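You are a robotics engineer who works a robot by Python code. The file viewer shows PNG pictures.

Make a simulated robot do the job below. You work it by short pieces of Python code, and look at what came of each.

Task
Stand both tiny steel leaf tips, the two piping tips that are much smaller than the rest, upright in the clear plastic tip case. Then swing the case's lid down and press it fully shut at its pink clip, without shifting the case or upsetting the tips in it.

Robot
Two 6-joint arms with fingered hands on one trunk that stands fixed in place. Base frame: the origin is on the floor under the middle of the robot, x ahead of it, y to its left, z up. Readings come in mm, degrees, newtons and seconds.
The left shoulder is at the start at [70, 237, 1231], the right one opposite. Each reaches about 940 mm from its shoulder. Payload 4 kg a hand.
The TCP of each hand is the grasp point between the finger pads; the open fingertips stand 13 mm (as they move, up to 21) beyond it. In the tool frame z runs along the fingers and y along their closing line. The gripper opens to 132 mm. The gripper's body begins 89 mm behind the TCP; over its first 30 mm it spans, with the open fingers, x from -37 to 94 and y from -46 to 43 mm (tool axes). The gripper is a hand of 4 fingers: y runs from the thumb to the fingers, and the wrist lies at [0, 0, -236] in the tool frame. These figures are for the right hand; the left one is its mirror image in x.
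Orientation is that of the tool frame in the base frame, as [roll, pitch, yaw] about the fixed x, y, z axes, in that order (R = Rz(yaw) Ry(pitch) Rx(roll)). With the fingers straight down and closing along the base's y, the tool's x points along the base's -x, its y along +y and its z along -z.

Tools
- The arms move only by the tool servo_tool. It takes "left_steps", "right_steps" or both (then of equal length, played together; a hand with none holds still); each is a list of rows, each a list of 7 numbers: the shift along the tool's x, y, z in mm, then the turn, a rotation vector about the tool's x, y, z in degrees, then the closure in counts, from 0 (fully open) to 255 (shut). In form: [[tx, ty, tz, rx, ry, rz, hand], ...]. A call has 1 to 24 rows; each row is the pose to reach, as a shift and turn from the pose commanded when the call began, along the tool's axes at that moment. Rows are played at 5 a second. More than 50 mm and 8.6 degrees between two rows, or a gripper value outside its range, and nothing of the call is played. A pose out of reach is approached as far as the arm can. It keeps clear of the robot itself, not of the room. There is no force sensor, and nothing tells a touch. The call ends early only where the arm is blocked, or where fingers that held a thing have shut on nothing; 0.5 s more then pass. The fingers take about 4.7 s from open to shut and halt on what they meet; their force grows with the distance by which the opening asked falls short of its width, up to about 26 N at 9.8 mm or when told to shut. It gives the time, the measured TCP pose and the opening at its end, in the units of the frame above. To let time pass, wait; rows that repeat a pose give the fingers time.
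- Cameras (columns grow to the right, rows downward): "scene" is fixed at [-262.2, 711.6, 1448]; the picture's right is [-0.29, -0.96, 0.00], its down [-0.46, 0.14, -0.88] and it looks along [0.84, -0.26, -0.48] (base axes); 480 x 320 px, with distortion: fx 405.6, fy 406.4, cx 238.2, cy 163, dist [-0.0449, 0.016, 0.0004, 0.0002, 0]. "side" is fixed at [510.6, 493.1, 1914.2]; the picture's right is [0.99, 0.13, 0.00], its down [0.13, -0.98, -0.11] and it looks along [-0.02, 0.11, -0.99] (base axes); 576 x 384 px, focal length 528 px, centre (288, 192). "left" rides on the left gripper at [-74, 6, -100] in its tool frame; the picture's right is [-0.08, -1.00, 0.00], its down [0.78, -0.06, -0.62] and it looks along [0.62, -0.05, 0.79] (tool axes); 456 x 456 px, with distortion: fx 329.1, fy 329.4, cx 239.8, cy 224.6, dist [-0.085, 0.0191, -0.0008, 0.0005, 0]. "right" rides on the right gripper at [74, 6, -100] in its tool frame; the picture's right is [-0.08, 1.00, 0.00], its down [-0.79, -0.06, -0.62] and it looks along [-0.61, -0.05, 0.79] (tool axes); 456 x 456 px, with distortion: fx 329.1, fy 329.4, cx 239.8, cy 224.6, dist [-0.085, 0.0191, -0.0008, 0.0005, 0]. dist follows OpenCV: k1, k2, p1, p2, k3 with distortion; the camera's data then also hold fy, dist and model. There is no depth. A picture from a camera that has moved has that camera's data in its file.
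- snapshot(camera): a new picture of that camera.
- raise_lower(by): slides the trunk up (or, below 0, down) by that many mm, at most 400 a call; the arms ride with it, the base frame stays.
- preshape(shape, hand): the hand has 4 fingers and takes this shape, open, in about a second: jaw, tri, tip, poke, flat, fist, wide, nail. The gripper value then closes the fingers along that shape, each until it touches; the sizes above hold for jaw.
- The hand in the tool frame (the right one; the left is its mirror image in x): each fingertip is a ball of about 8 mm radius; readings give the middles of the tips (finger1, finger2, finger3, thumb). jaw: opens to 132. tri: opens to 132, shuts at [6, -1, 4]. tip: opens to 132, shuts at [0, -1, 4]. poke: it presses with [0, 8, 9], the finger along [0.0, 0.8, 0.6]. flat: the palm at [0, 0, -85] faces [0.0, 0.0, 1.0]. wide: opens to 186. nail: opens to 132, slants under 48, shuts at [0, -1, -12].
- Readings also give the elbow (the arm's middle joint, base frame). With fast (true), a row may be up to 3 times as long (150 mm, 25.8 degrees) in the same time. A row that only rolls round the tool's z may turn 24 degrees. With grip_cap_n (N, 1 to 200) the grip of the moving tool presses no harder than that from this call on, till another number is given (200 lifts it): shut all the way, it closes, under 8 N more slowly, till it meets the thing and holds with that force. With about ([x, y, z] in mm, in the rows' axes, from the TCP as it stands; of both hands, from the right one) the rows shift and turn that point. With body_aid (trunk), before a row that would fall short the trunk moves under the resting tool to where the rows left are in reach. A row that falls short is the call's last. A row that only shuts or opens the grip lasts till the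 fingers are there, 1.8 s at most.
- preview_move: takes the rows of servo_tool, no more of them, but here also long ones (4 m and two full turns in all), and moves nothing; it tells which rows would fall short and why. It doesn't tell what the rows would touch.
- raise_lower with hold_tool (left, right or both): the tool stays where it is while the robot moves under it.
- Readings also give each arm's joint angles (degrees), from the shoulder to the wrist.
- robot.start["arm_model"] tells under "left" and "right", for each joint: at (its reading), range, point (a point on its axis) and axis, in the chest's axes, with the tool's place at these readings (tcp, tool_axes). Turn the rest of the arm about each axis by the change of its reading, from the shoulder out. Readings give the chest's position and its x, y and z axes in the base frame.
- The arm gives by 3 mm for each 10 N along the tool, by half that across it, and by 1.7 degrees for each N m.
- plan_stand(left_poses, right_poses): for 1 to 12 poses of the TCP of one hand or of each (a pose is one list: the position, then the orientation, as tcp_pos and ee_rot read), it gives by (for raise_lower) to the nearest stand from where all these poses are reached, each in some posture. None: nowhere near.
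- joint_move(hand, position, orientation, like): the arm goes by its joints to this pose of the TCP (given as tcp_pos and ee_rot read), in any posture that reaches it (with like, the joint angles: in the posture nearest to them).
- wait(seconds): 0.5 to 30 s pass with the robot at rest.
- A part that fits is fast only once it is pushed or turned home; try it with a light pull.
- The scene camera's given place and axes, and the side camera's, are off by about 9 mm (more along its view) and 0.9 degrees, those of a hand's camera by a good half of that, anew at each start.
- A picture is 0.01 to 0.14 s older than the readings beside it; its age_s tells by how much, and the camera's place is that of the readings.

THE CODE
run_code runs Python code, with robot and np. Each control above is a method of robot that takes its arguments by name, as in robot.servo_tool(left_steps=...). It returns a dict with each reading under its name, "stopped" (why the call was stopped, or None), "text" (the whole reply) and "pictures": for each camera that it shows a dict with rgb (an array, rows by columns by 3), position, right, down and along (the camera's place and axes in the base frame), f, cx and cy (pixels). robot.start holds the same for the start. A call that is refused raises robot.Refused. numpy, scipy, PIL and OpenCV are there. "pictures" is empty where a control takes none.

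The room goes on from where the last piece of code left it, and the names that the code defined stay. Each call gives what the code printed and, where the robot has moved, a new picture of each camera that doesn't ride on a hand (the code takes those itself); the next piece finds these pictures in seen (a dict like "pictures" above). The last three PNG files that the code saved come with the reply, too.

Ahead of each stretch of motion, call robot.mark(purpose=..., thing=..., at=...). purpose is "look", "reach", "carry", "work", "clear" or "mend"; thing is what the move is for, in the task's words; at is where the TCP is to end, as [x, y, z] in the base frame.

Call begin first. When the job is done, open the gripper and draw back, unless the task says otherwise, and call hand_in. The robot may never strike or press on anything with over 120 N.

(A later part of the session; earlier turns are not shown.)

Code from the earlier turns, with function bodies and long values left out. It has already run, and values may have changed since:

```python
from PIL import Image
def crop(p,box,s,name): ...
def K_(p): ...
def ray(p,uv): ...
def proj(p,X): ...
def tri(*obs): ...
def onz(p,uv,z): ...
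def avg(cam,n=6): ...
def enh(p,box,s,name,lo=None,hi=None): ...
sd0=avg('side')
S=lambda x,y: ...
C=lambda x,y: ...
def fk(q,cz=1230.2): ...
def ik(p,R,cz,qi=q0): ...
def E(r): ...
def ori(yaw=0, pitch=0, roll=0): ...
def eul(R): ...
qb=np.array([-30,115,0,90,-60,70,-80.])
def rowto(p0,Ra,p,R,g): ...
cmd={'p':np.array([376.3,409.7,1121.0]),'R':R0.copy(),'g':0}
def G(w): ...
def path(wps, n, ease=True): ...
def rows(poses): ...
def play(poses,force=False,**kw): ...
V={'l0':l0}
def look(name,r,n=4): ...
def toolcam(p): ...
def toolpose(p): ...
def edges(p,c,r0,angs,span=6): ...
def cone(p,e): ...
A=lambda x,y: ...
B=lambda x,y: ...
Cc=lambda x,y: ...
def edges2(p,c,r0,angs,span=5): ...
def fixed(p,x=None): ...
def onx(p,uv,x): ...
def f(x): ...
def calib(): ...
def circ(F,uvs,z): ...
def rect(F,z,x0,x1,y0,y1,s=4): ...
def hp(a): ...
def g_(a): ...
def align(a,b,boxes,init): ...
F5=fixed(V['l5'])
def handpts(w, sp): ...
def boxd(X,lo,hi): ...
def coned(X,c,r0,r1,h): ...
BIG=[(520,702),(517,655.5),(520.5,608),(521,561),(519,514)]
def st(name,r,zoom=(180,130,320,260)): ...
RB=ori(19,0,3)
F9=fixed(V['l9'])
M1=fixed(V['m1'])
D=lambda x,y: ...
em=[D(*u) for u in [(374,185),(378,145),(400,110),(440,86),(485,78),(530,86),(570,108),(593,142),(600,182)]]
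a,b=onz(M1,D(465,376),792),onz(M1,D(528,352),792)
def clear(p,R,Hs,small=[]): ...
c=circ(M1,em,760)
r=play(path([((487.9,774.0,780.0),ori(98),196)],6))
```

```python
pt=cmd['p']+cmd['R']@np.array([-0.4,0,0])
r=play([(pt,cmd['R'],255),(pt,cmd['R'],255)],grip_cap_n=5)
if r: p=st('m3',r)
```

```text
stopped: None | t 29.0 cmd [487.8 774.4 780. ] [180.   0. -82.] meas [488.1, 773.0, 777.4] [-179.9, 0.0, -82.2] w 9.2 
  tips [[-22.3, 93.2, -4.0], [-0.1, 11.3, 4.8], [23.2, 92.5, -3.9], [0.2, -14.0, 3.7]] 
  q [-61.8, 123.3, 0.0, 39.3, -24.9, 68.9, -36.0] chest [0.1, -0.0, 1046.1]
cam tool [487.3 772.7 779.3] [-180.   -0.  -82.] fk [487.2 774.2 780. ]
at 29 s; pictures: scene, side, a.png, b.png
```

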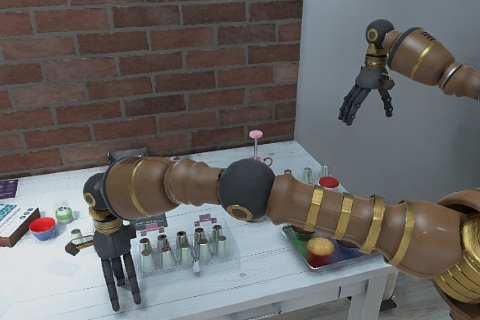

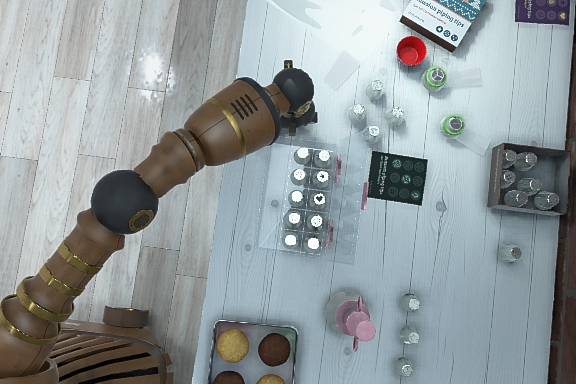

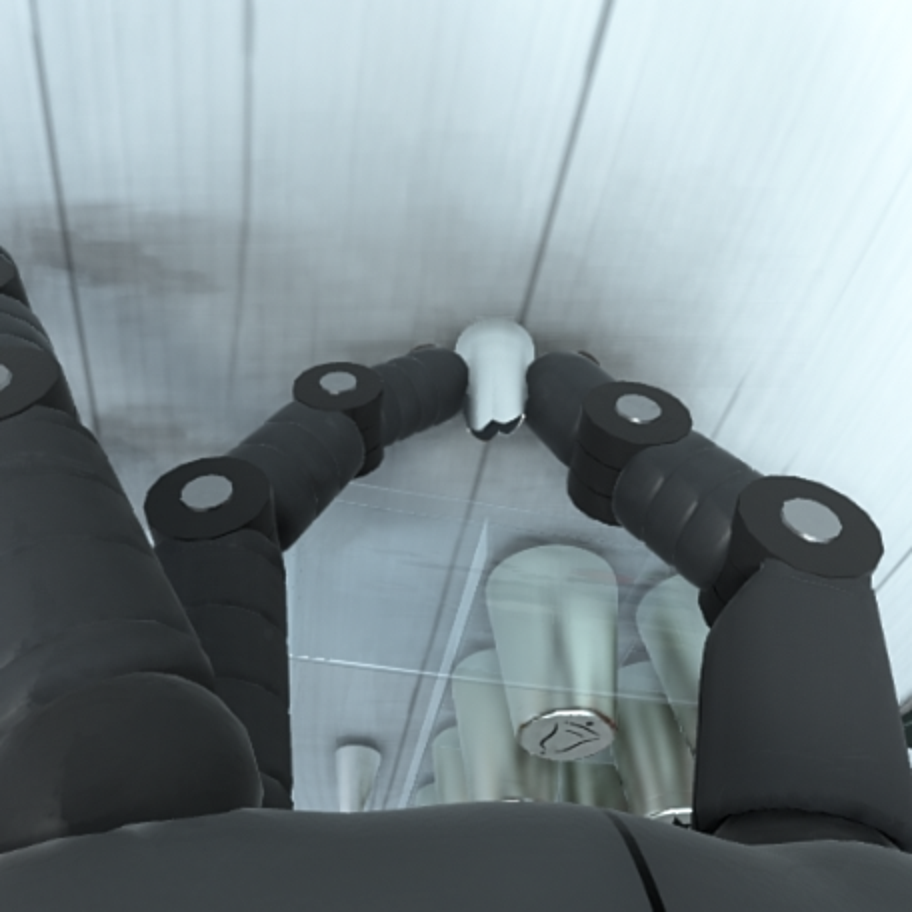

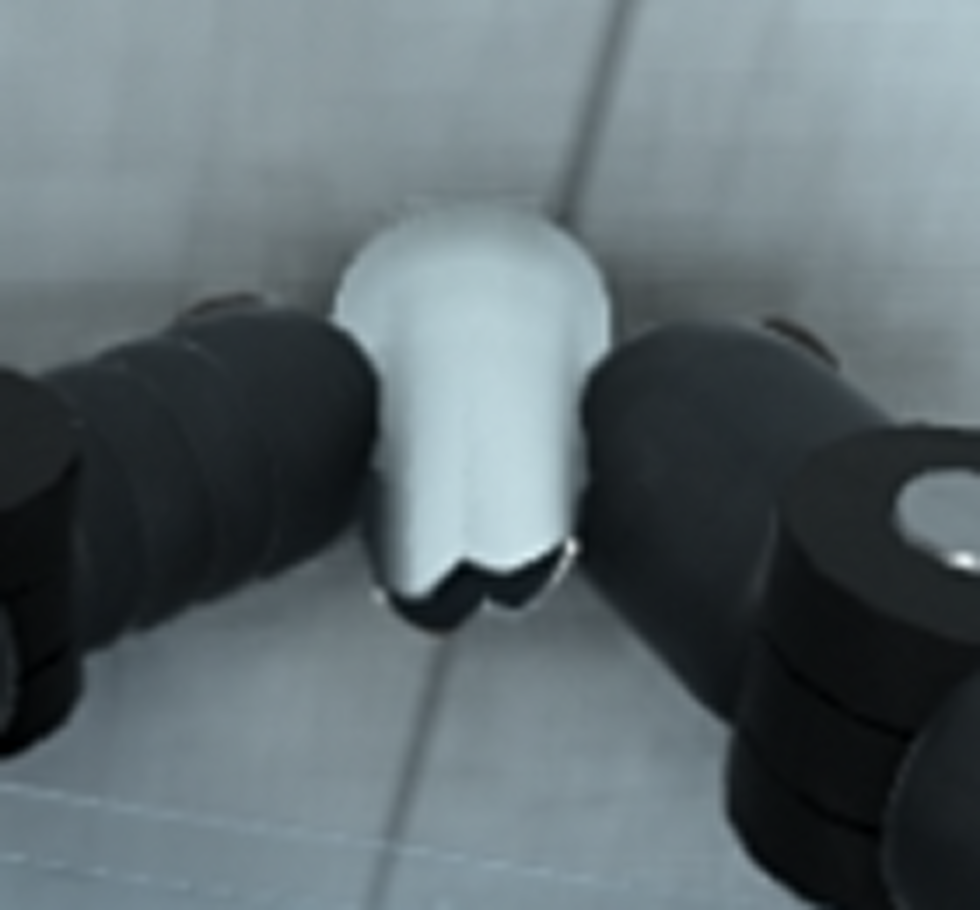

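```python
robot.mark(purpose='carry',thing='tiny steel leaf tip (far one)',at=[475,650,783])
p0=cmd['p'].copy();RA=ori(160.7,0,4)
r=play(path([(p0+[0,0,42],ori(98),255),((486,758,856),ori(104),255),((480,700,866),ori(136,0,2),255),((475.5,651,848),RA,255)],18))
if r:
    p=st('m4',r,None);M4=fixed(p)
    ims=[rect(M4,z,400,545,470,750,4) for z in (762,814)]
    Image.fromarray(np.clip((np.vstack(ims)-140)*255/115,0,255).astype(np.uint8)).save('b.png')
    s=avg('scene',3);enh(s,(105,170,275,300),7,'c.png',20,235)
```

```text
stopped: None | t 33.2 cmd [475.5 651.  848. ] [176.    0.  -19.3] meas [475.9, 649.4, 849.7] [175.9, -0.2, -19.3] w 9.2 
  tips [[-23.2, 90.7, -2.5], [-0.1, 11.3, 4.8], [23.1, 90.6, -3.8], [0.2, -14.0, 3.7]] 
  q [-26.1, 116.5, 0.0, 74.5, -54.2, 73.7, 54.9] chest [-0.0, 0.1, 1046.1]
cam tool [475.5 648.  848.3] [175.7  -0.3 -19.2] fk [475.6 649.9 848.2]
at 33 s; pictures: scene, side, a.png, b.png, c.png
```

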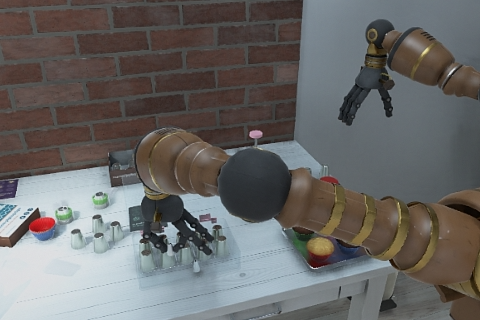

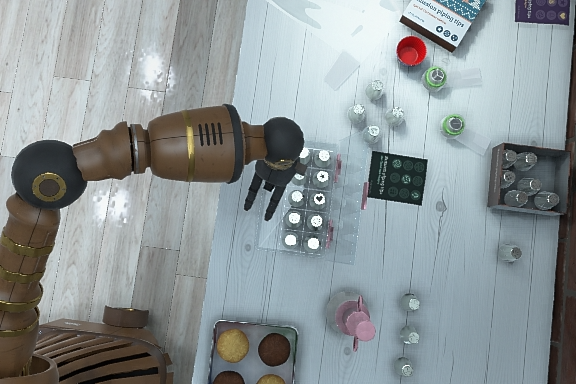

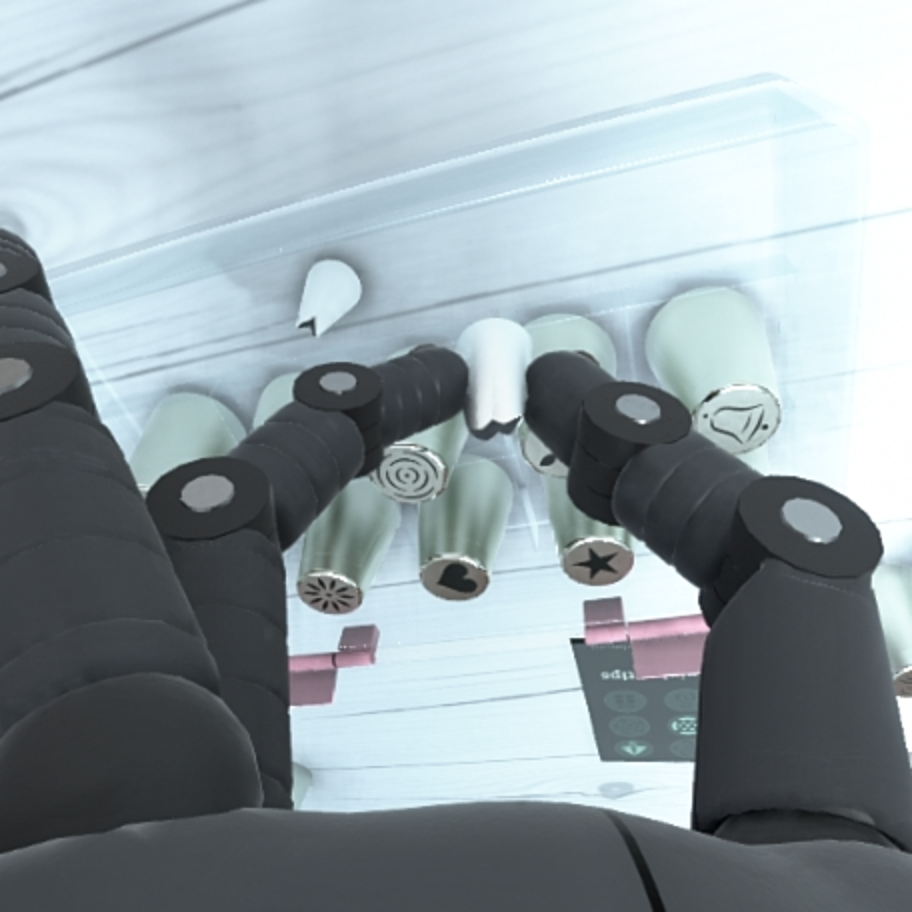

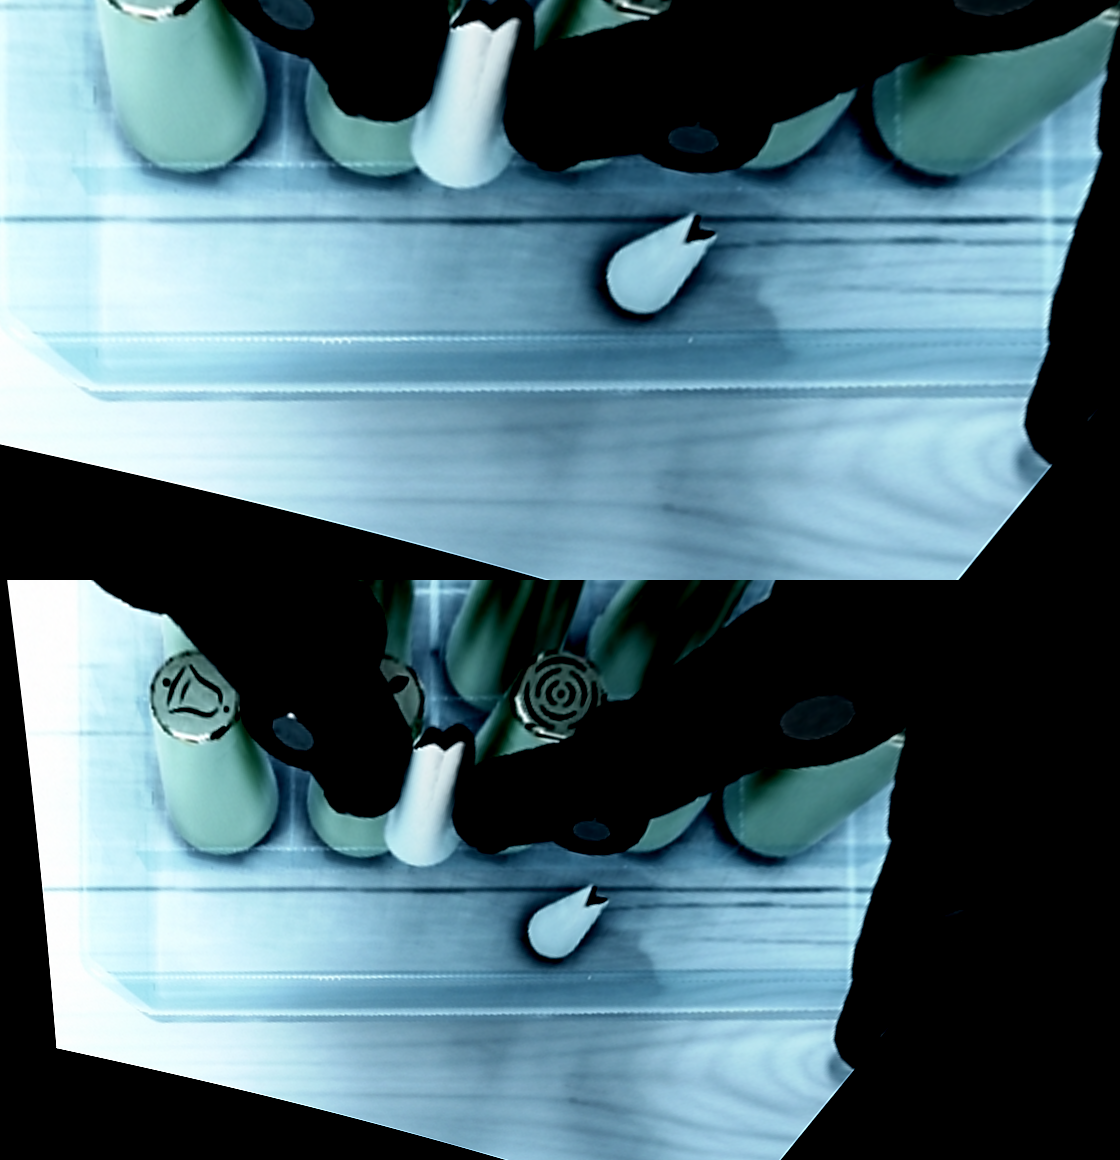

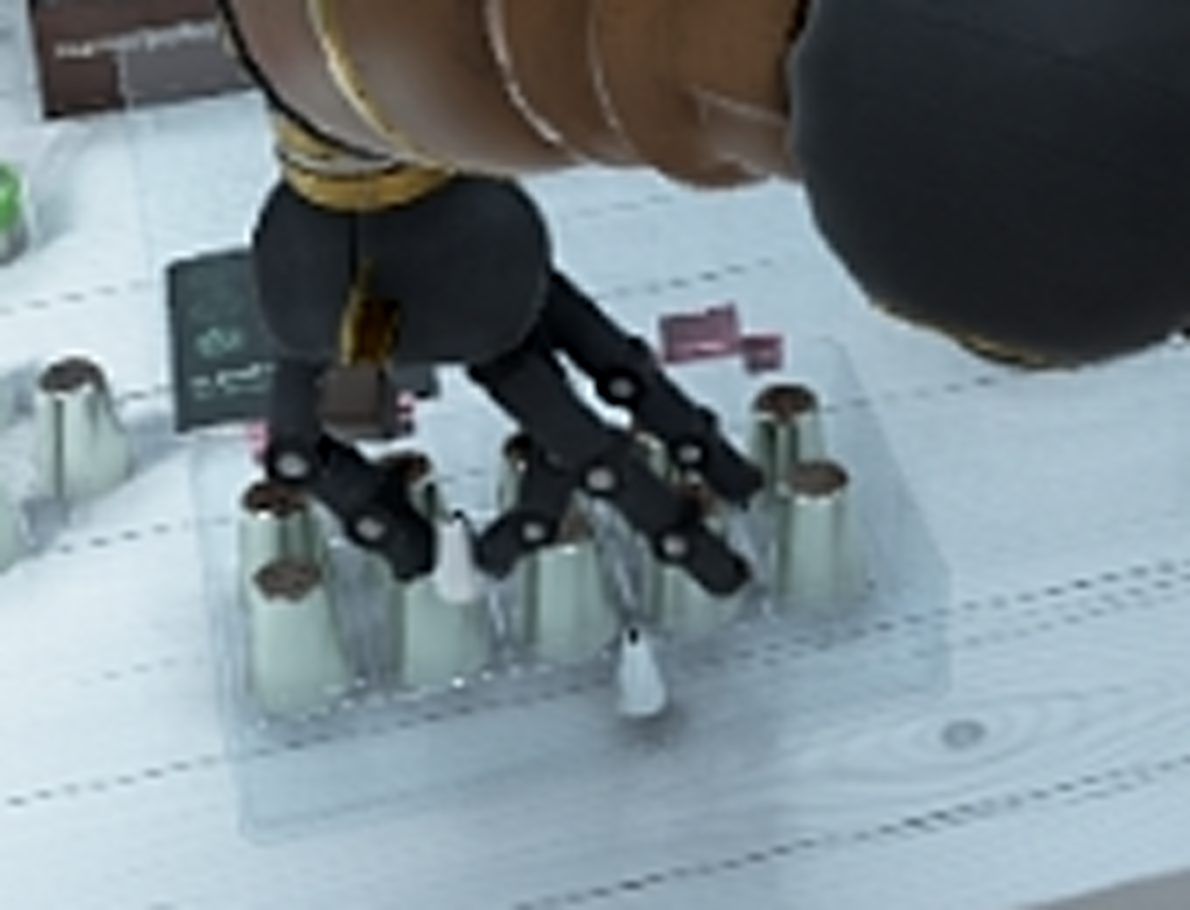

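```python
Hs=[handpts(9,90),handpts(22,96),handpts(22,102)]
for yaw in (159,160,161,162):
  for x in (474,475,476,477): print(yaw,x,clear(np.array([x,646,782.5]),ori(yaw,0,4),Hs,[(475,589.2)]))
print('hinge',tri((M4,(668/2,628/2)),(sd0,(200+690/5,90+390/5))))
for z in (814,817,820): print(z,onz(M4,(585/2,634/2),z),onz(M4,(376/2,658/2),z))
print(tri((M4,(409/2-.5,474/2-.5)),(F9,(494/2-.5,194/2-.5)),(F5,(486/2-.5,83/2-.5))))
```

```text
159 474 {'front': 0.7, 'ends': 19.0, 'div': 5.0, 'big': 8.9, 'small': 13.3}
159 475 {'front': 1.7, 'ends': 19.0, 'div': 4.0, 'big': 8.3, 'small': 13.0}
159 476 {'front': 2.7, 'ends': 19.0, 'div': 3.1, 'big': 7.8, 'small': 12.6}
159 477 {'front': 3.7, 'ends': 19.0, 'div': 2.2, 'big': 7.4, 'small': 12.3}
160 474 {'front': 1.3, 'ends': 18.9, 'div': 5.4, 'big': 9.2, 'small': 13.0}
160 475 {'front': 2.3, 'ends': 18.9, 'div': 4.4, 'big': 8.6, 'small': 12.6}
160 476 {'front': 3.3, 'ends': 18.9, 'div': 3.5, 'big': 8.0, 'small': 12.3}
160 477 {'front': 3.0, 'ends': 18.9, 'div': 2.5, 'big': 7.5, 'small': 12.1}
161 474 {'front': 2.0, 'ends': 18.7, 'div': 5.8, 'big': 9.5, 'small': 12.6}
161 475 {'front': 3.0, 'ends': 18.7, 'div': 4.8, 'big': 8.9, 'small': 12.3}
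161 476 {'front': 3.0, 'ends': 18.7, 'div': 3.8, 'big': 8.3, 'small': 12.0}
161 477 {'front': 2.0, 'ends': 18.7, 'div': 2.9, 'big': 7.8, 'small': 11.8}
162 474 {'front': 2.6, 'ends': 18.6, 'div': 6.2, 'big': 9.9, 'small': 12.3}
162 475 {'front': 2.9, 'ends': 18.6, 'div': 5.2, 'big': 9.3, 'small': 12.0}
162 476 {'front': 1.9, 'ends': 18.6, 'div': 4.2, 'big': 8.6, 'small': 11.8}
162 477 {'front': 0.9, 'ends': 18.6, 'div': 3.3, 'big': 8.0, 'small': 11.7}
hinge (array([590.9, 679.2, 821.8]), [2.6, 2.6])
814 [599.  648.4 814. ] [601.4 568.4 814. ]
817 [594.9 648.9 817. ] [597.3 570.6 817. ]
820 [590.9 649.4 820. ] [593.2 572.7 820. ]
(array([520.4, 608.8, 808.5]), [0.5, 0.8, 0.4])
at 33 s; pictures: none, as the robot has not moved
```

```python
RA=ori(160.7,0,3.3)
r=play([((475.6,649.5,z),RA,255) for z in (843,834,823,812,802,794,788,784.5,782.5,781.7)])
if r:
    p=st('m5',r)
    s=avg('scene',3);enh(s,(105,170,275,300),7,'c.png',20,235)
```

```text
stopped: None | t 35.4 cmd [475.6 649.5 781.7] [176.7   0.  -19.3] meas [476.1, 649.6, 782.4] [176.6, -0.1, -19.5] w 9.2 
  tips [[-23.2, 90.7, -2.5], [-0.1, 11.3, 4.8], [23.1, 90.6, -3.8], [-0.4, -13.5, 2.7]] 
  q [-34.1, 116.0, 0.0, 75.6, -53.5, 64.8, 54.8] chest [-0.0, -0.1, 1046.2]
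cam tool [476.9 648.1 782.7] [176.6  -0.2 -19.2] fk [476.  649.8 784. ]
at 35 s; pictures: scene, side, a.png, b.png, c.png
```

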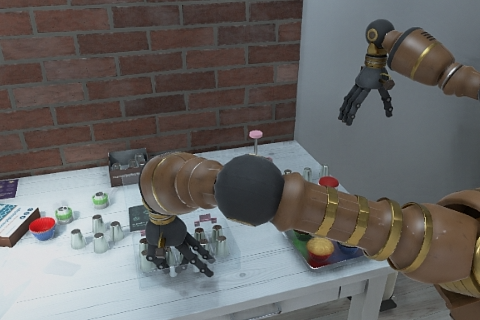

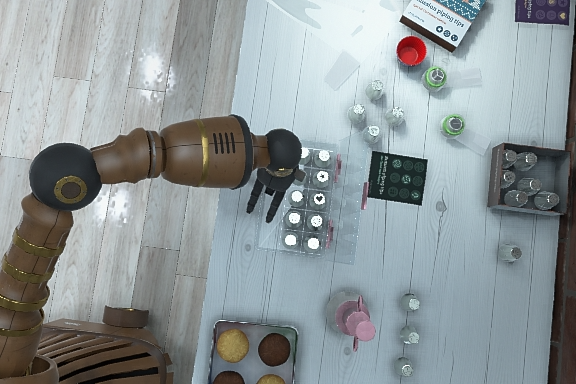

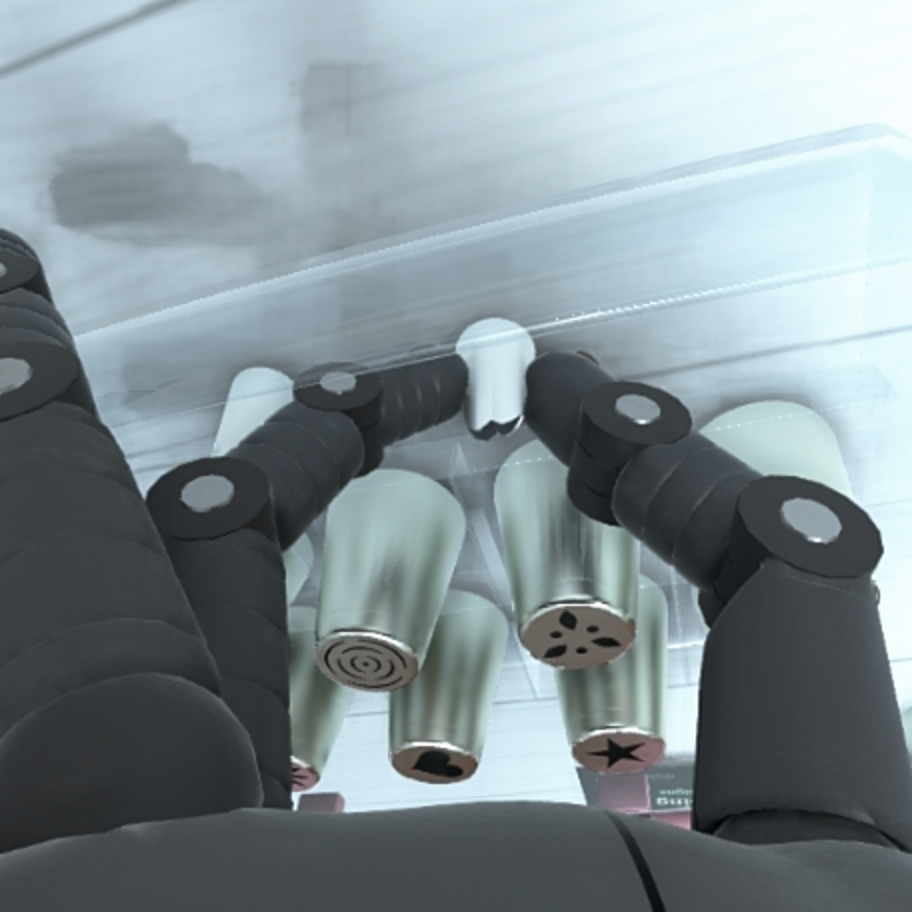

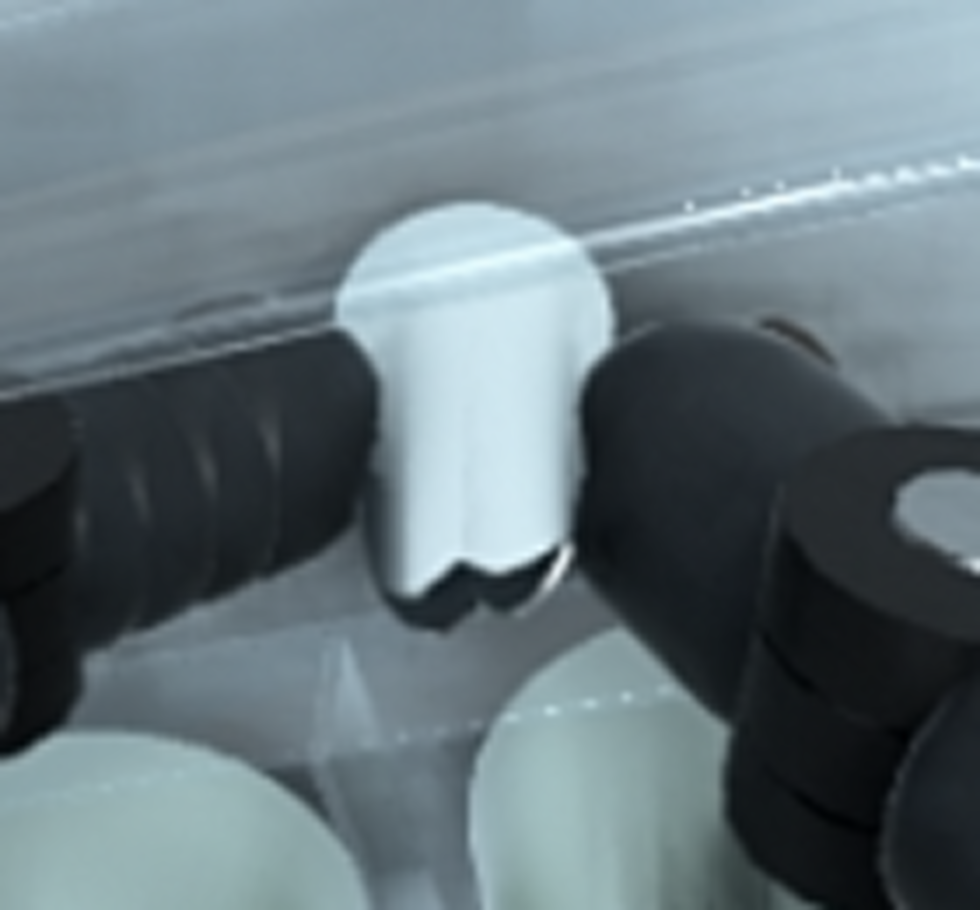

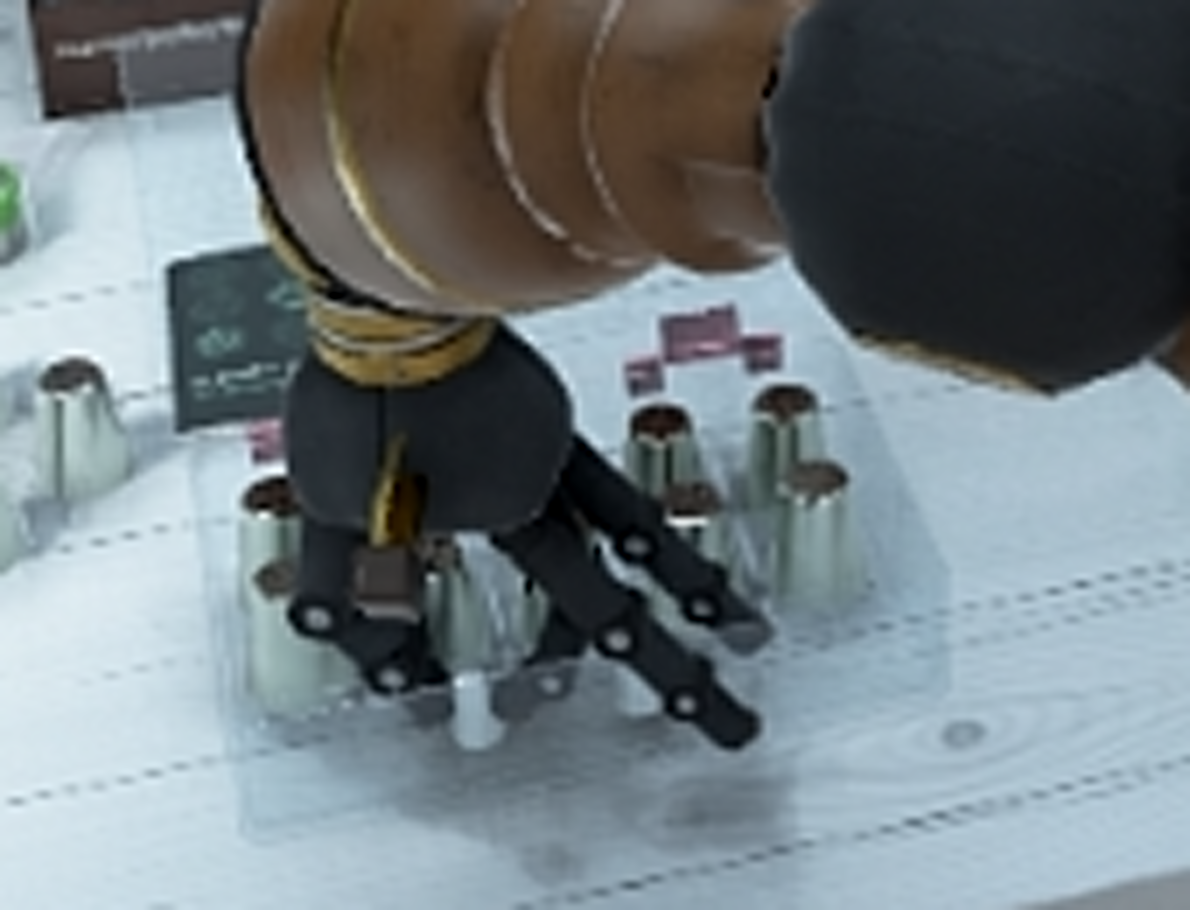

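```python
robot.mark(purpose='clear',thing='tiny steel leaf tip (far one)',at=[476,650,850])
pt=cmd['p'].copy()
r=play([(pt,RA,212),(pt,RA,212)])
if r:
    p=st('m6',r)
    s=avg('scene',3);enh(s,(105,170,275,300),7,'c.png',20,235)
```

```text
stopped: None | t 37.1 cmd [475.6 649.5 781.7] [176.7   0.  -19.3] meas [476.0, 649.6, 782.1] [176.5, -0.2, -19.5] w 21.7 
  tips [[-22.5, 98.8, -8.1], [-0.1, 18.1, 4.7], [23.0, 99.5, -8.3], [-0.1, -20.9, 4.1]] 
  q [-34.1, 116.0, 0.0, 75.7, -53.5, 64.8, 54.8] chest [0.1, -0.0, 1046.1]
cam tool [476.8 648.1 782.4] [176.6  -0.2 -19.2] fk [475.9 649.1 783.6]
at 37 s; pictures: scene, side, a.png, b.png, c.png
```

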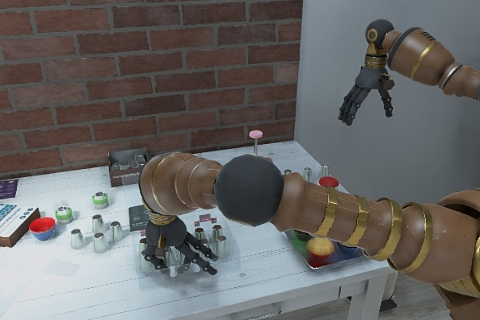

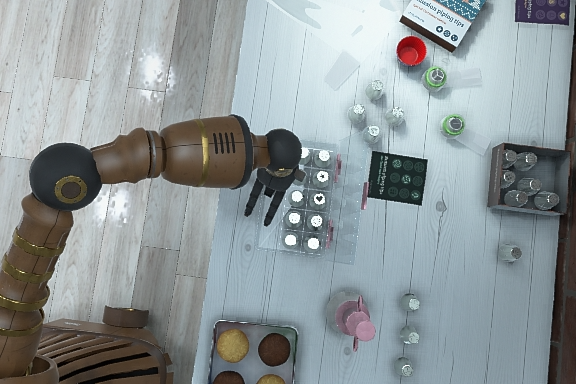

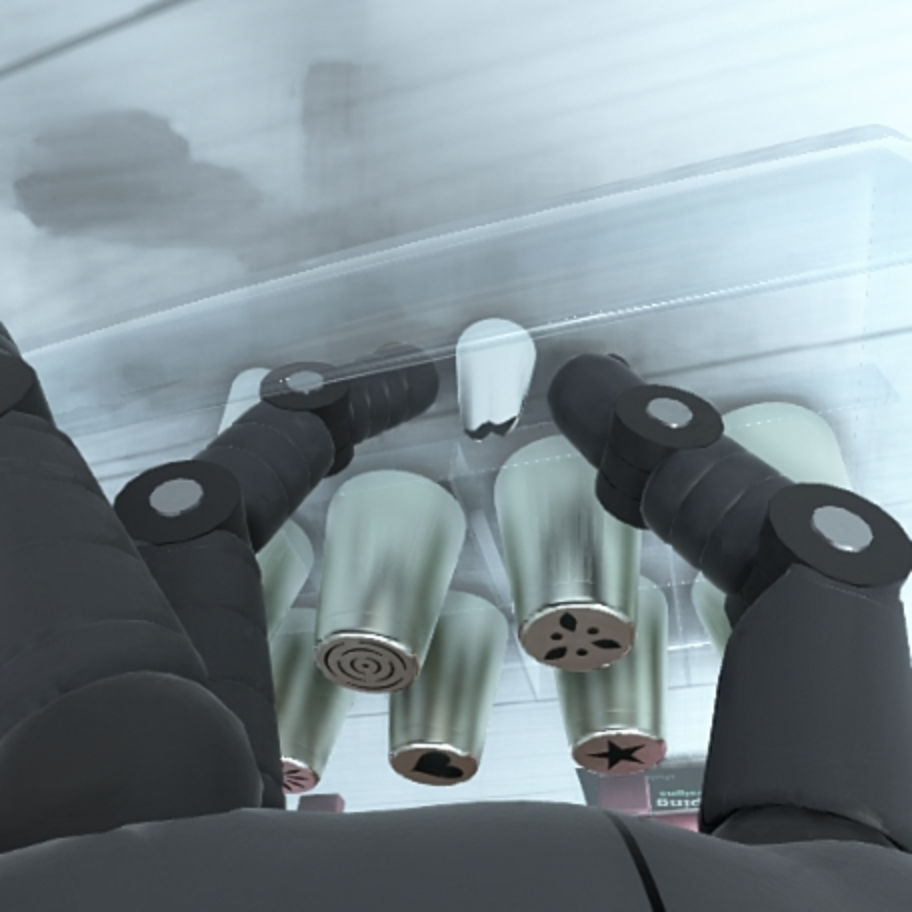

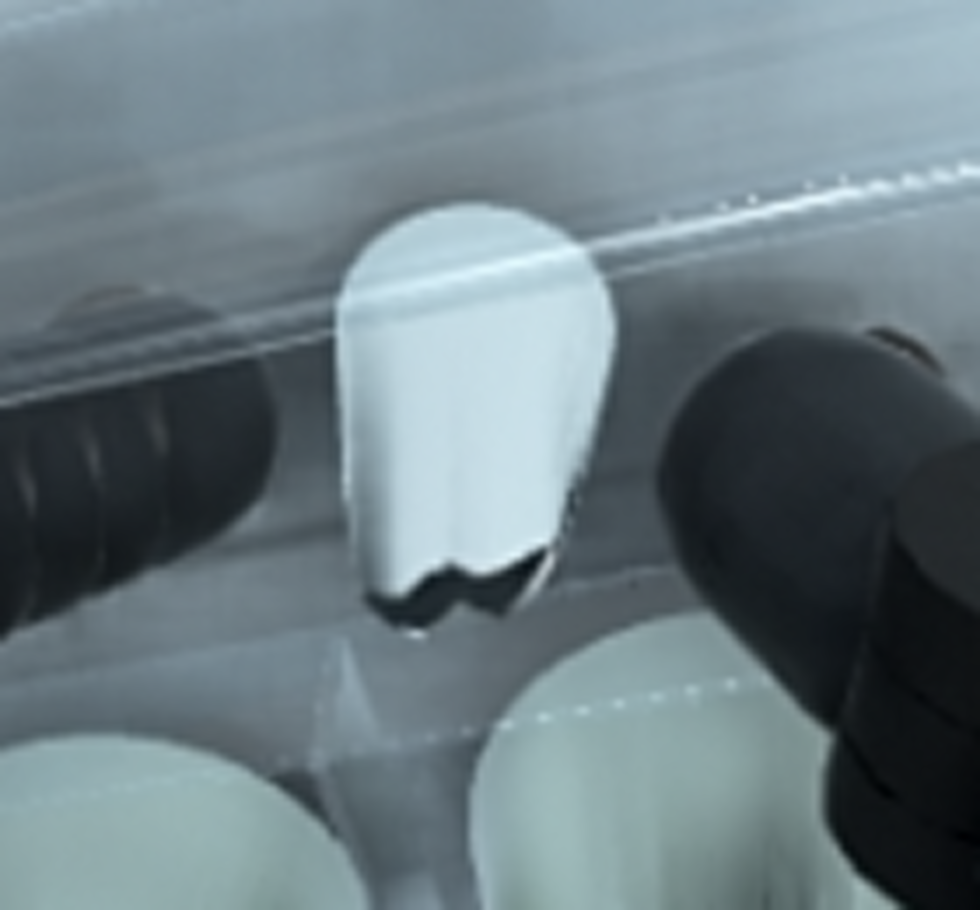

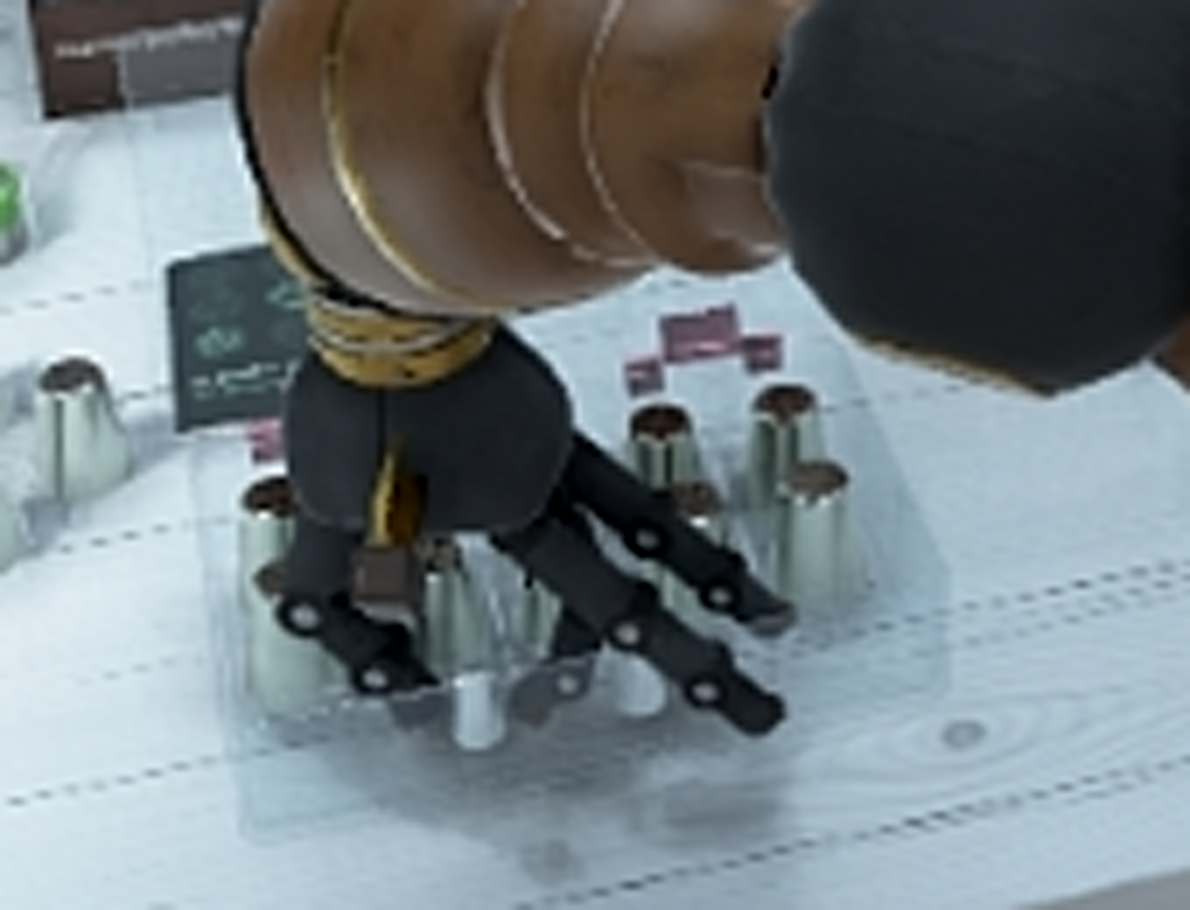

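```python
q=np.array(r['left_joint angles'])
for p_,o in [((500,640,940),(135,0,0)),((570,618,1015),(100,0,-8)),((635,607,1015),(90,0,-12)),((635,607,1015),(90,0,-16)),((638,607,962),(90,0,-10)),((638,607,962),(90,0,-16)),((596,607,968),(90,0,-16)),((520,607,948),(90,0,-16)),((490,607,924),(90,0,-10)),((466,607,893),(90,0,-3)),((455,607,850),(90,0,0)),((440,607,825),(90,0,0)),((410,607,825),(90,0,0)),((410,607,825),(90,0,10))]:
    q,e=ik(np.array(p_,float),ori(*o),1046,qb);print(p_,o,q,e)
```

```text
(500, 640, 940) (135, 0, 0) [-22.8 125.4   0.   71.9 -50.1  78.4  30. ] 0.0
(570, 618, 1015) (100, 0, -8) [-28.1 136.7   0.   61.7 -36.1  75.8  -9.3] 0.0
(635, 607, 1015) (90, 0, -12) [-40.5 142.8   0.   47.6 -22.4  75.  -25. ] 0.0
(635, 607, 1015) (90, 0, -16) [-36.  140.7   0.   54.  -24.6  69.  -23.5] 0.0
(638, 607, 962) (90, 0, -10) [-44.4 142.1   0.   50.  -22.2  70.9 -24.7] 0.0
(638, 607, 962) (90, 0, -16) [-38.2 138.8   0.   58.8 -25.8  62.3 -22.7] 0.0
(596, 607, 968) (90, 0, -16) [-27.3 132.9   0.   69.9 -37.3  61.7 -16.6] 0.0
(520, 607, 948) (90, 0, -16) [ -5.4 114.    0.   87.4 -65.1  69.7  -2.5] 0.0
(490, 607, 924) (90, 0, -10) [ -3.1 109.4   0.   89.5 -70.4  77.1  -0.4] 0.0
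(466, 607, 893) (90, 0, -3) [ -6.1 108.4   0.   90.  -71.6  80.9  -0. ] 0.0
(455, 607, 850) (90, 0, 0) [ -9.5 105.5   0.   90.9 -74.6  80.3   0.9] 0.0
(440, 607, 825) (90, 0, 0) [  2.3  90.    0.   93.3 -89.8  92.6   3.3] 2.9
(410, 607, 825) (90, 0, 0) [  2.4  90.    0.   93.1 -89.6  95.5   3.1] 26.4
(410, 607, 825) (90, 0, 10) [ -9.8 101.6   0.   92.  -78.4  89.9   2. ] 0.0
at 37 s; pictures: none, as the robot has not moved
```

```python
robot.mark(purpose='clear',thing='tiny steel leaf tip (far one)',at=[476,650,850])
r=play([((475.6,649.5,z),RA,212) for z in (789,803,825,850)])
robot.mark(purpose='reach',thing="the case's lid at its pink clip",at=[636,608,962])
r=play(path([((492,644,935),ori(142,0,1),200),((565,620,1012),ori(104,0,-7),170),((634,608.5,1014),ori(90,0,-12),165)],16))
if r:
    p=st('n1',r,(170,80,330,300))
    s=avg('scene',3);enh(s,(105,120,275,300),6,'c.png',20,235)
```

```text
stopped: None | t 38.4 cmd [475.6 649.5 850. ] [176.7   0.  -19.3] meas [477.3, 649.9, 849.8] [176.7, -0.2, -19.4] w 21.2 
  tips [[-23.2, 102.0, -12.5], [-0.1, 18.1, 4.7], [22.9, 102.1, -12.3], [-0.1, -20.9, 4.1]] 
  q [-25.6, 116.6, 0.0, 75.1, -55.1, 73.4, 55.7] chest [-0.0, -0.1, 1046.1]
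stopped: None | t 42.1 cmd [ 634.   608.5 1014. ] [-168.    0.  -90.] meas [634.7, 607.7, 1012.5] [-168.0, 0.1, -90.3] w 44.3 
  tips [[-23.2, 102.0, -12.5], [0.2, 30.9, 6.4], [22.9, 102.1, -12.3], [0.6, -33.1, 4.3]] 
  q [-40.3, 142.6, 0.0, 47.9, -22.6, 74.9, -25.1] chest [0.3, 0.1, 1046.1]
cam tool [ 635.9  605.9 1014.7] [-168.1    0.1  -90.1] fk [ 633.8  607.7 1014.8]
at 42 s; pictures: scene, side, a.png, b.png, c.png
```

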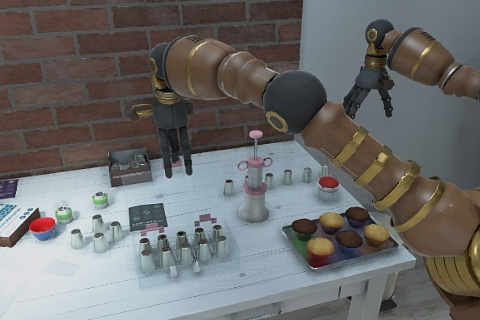

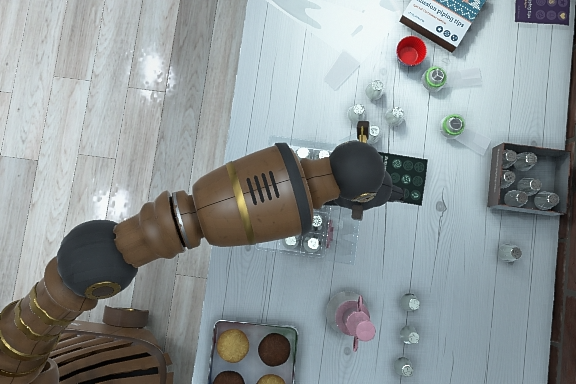

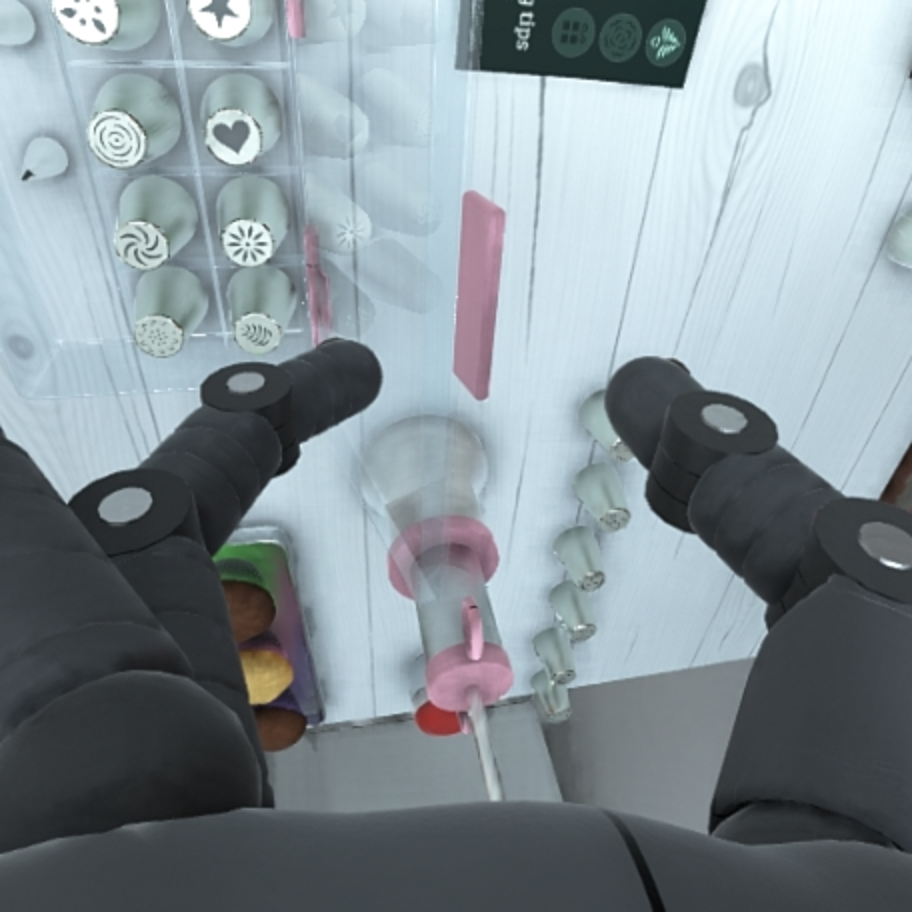

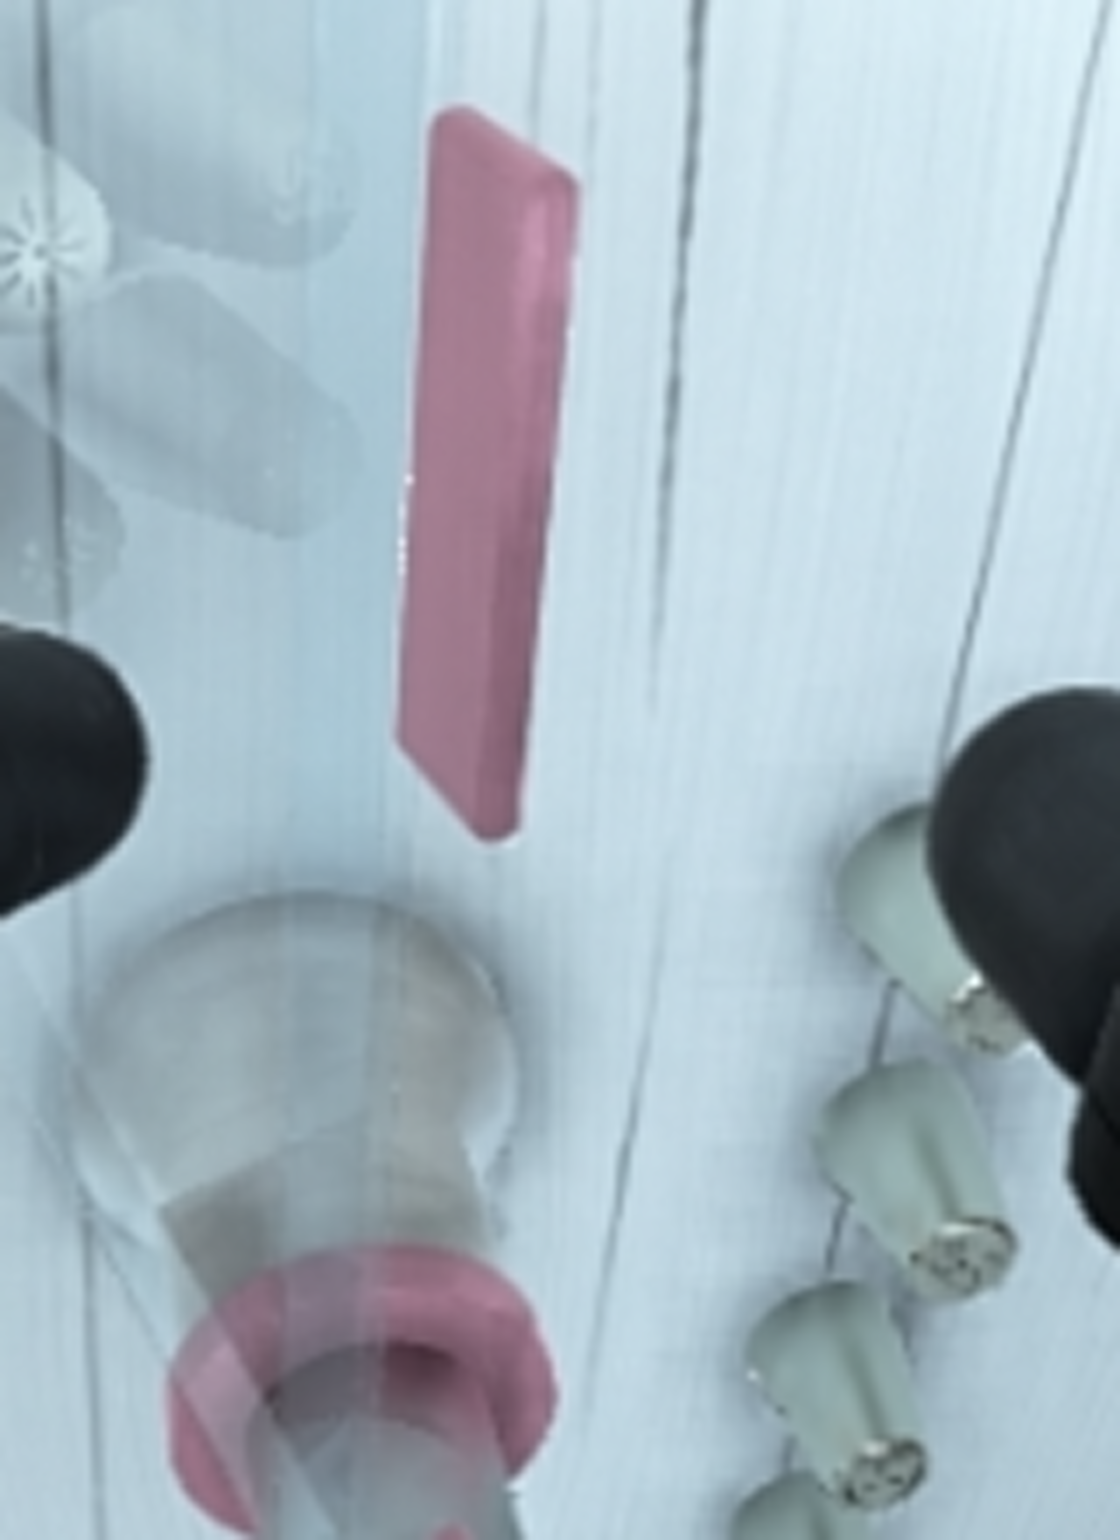

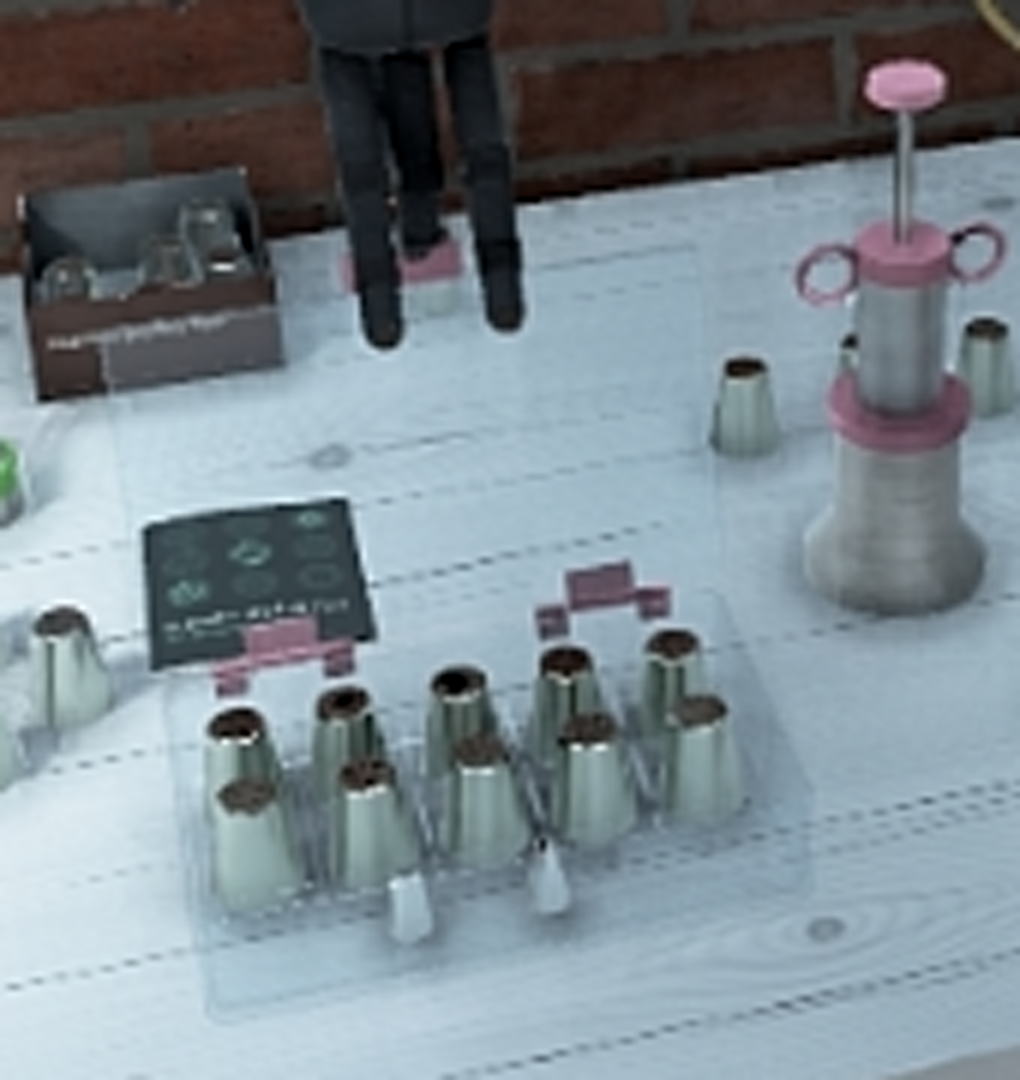

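```python
N1=fixed(V['n1']);D=lambda x,y:(170+x/7-.5,80+y/7-.5)
def ony(F,uv,y):
    o,v=ray(F,uv);return o+v*(y-o[1])/v[1]
print('ref tip',onz(N1,(118/2-.5,139/2-.5),808.7),'(520.4,608.8)')
for z in (970,973,976,979): print(z,'top',onz(N1,D(558,188),z),onz(N1,D(497,836),z),'outer',onz(N1,D(565,400),z),'inner',onz(N1,D(505,400),z))
for z in (955,958,961,964): print(z,'root',onz(N1,D(452,106),z),onz(N1,D(398,740),z),'skirt edge',onz(N1,D(305,400),z+2))
print(onz(N1,(296/2,38/2),818),onz(N1,(311/2,226/2),818))
print(tri((N1,(296/2-.5,38/2-.5)),(M4,(585/2-.5,635/2-.5))),tri((N1,(311/2-.5,227/2-.5)),(M4,(376/2-.5,658/2-.5))))
enh(V['n1'],(130,0,260,200),6,'a.png',120,250)
```

```text
ref tip [522.  607.6 808.7] (520.4,608.8)
970 top [645.6 628.6 970. ] [645.4 576.4 970. ] outer [647.5 613.4 970. ] inner [643.1 613.5 970. ]
973 top [644.8 629.6 973. ] [644.6 578.5 973. ] outer [646.7 614.7 973. ] inner [642.4 614.8 973. ]
976 top [644.  630.6 976. ] [643.8 580.5 976. ] outer [645.8 616.1 976. ] inner [641.6 616.1 976. ]
979 top [643.2 631.6 979. ] [643.  582.6 979. ] outer [645.  617.4 979. ] inner [640.9 617.4 979. ]
955 root [641.2 629.4 955. ] [640.  576.5 955. ] skirt edge [631.  608.1 957. ]
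958 root [640.6 630.3 958. ] [639.4 578.4 958. ] skirt edge [630.5 609.4 960. ]
961 root [639.9 631.2 961. ] [638.8 580.3 961. ] skirt edge [630.  610.7 963. ]
964 root [639.3 632.1 964. ] [638.1 582.1 964. ] skirt edge [629.5 612.  966. ]
[598.5 647.1 818. ] [599.4 571.7 818. ]
(array([598.1, 647.6, 814.7]), [0.5, 0.5]) (array([598.7, 570. , 815.4]), [0.7, 0.7])
at 42 s; pictures: a.png
```

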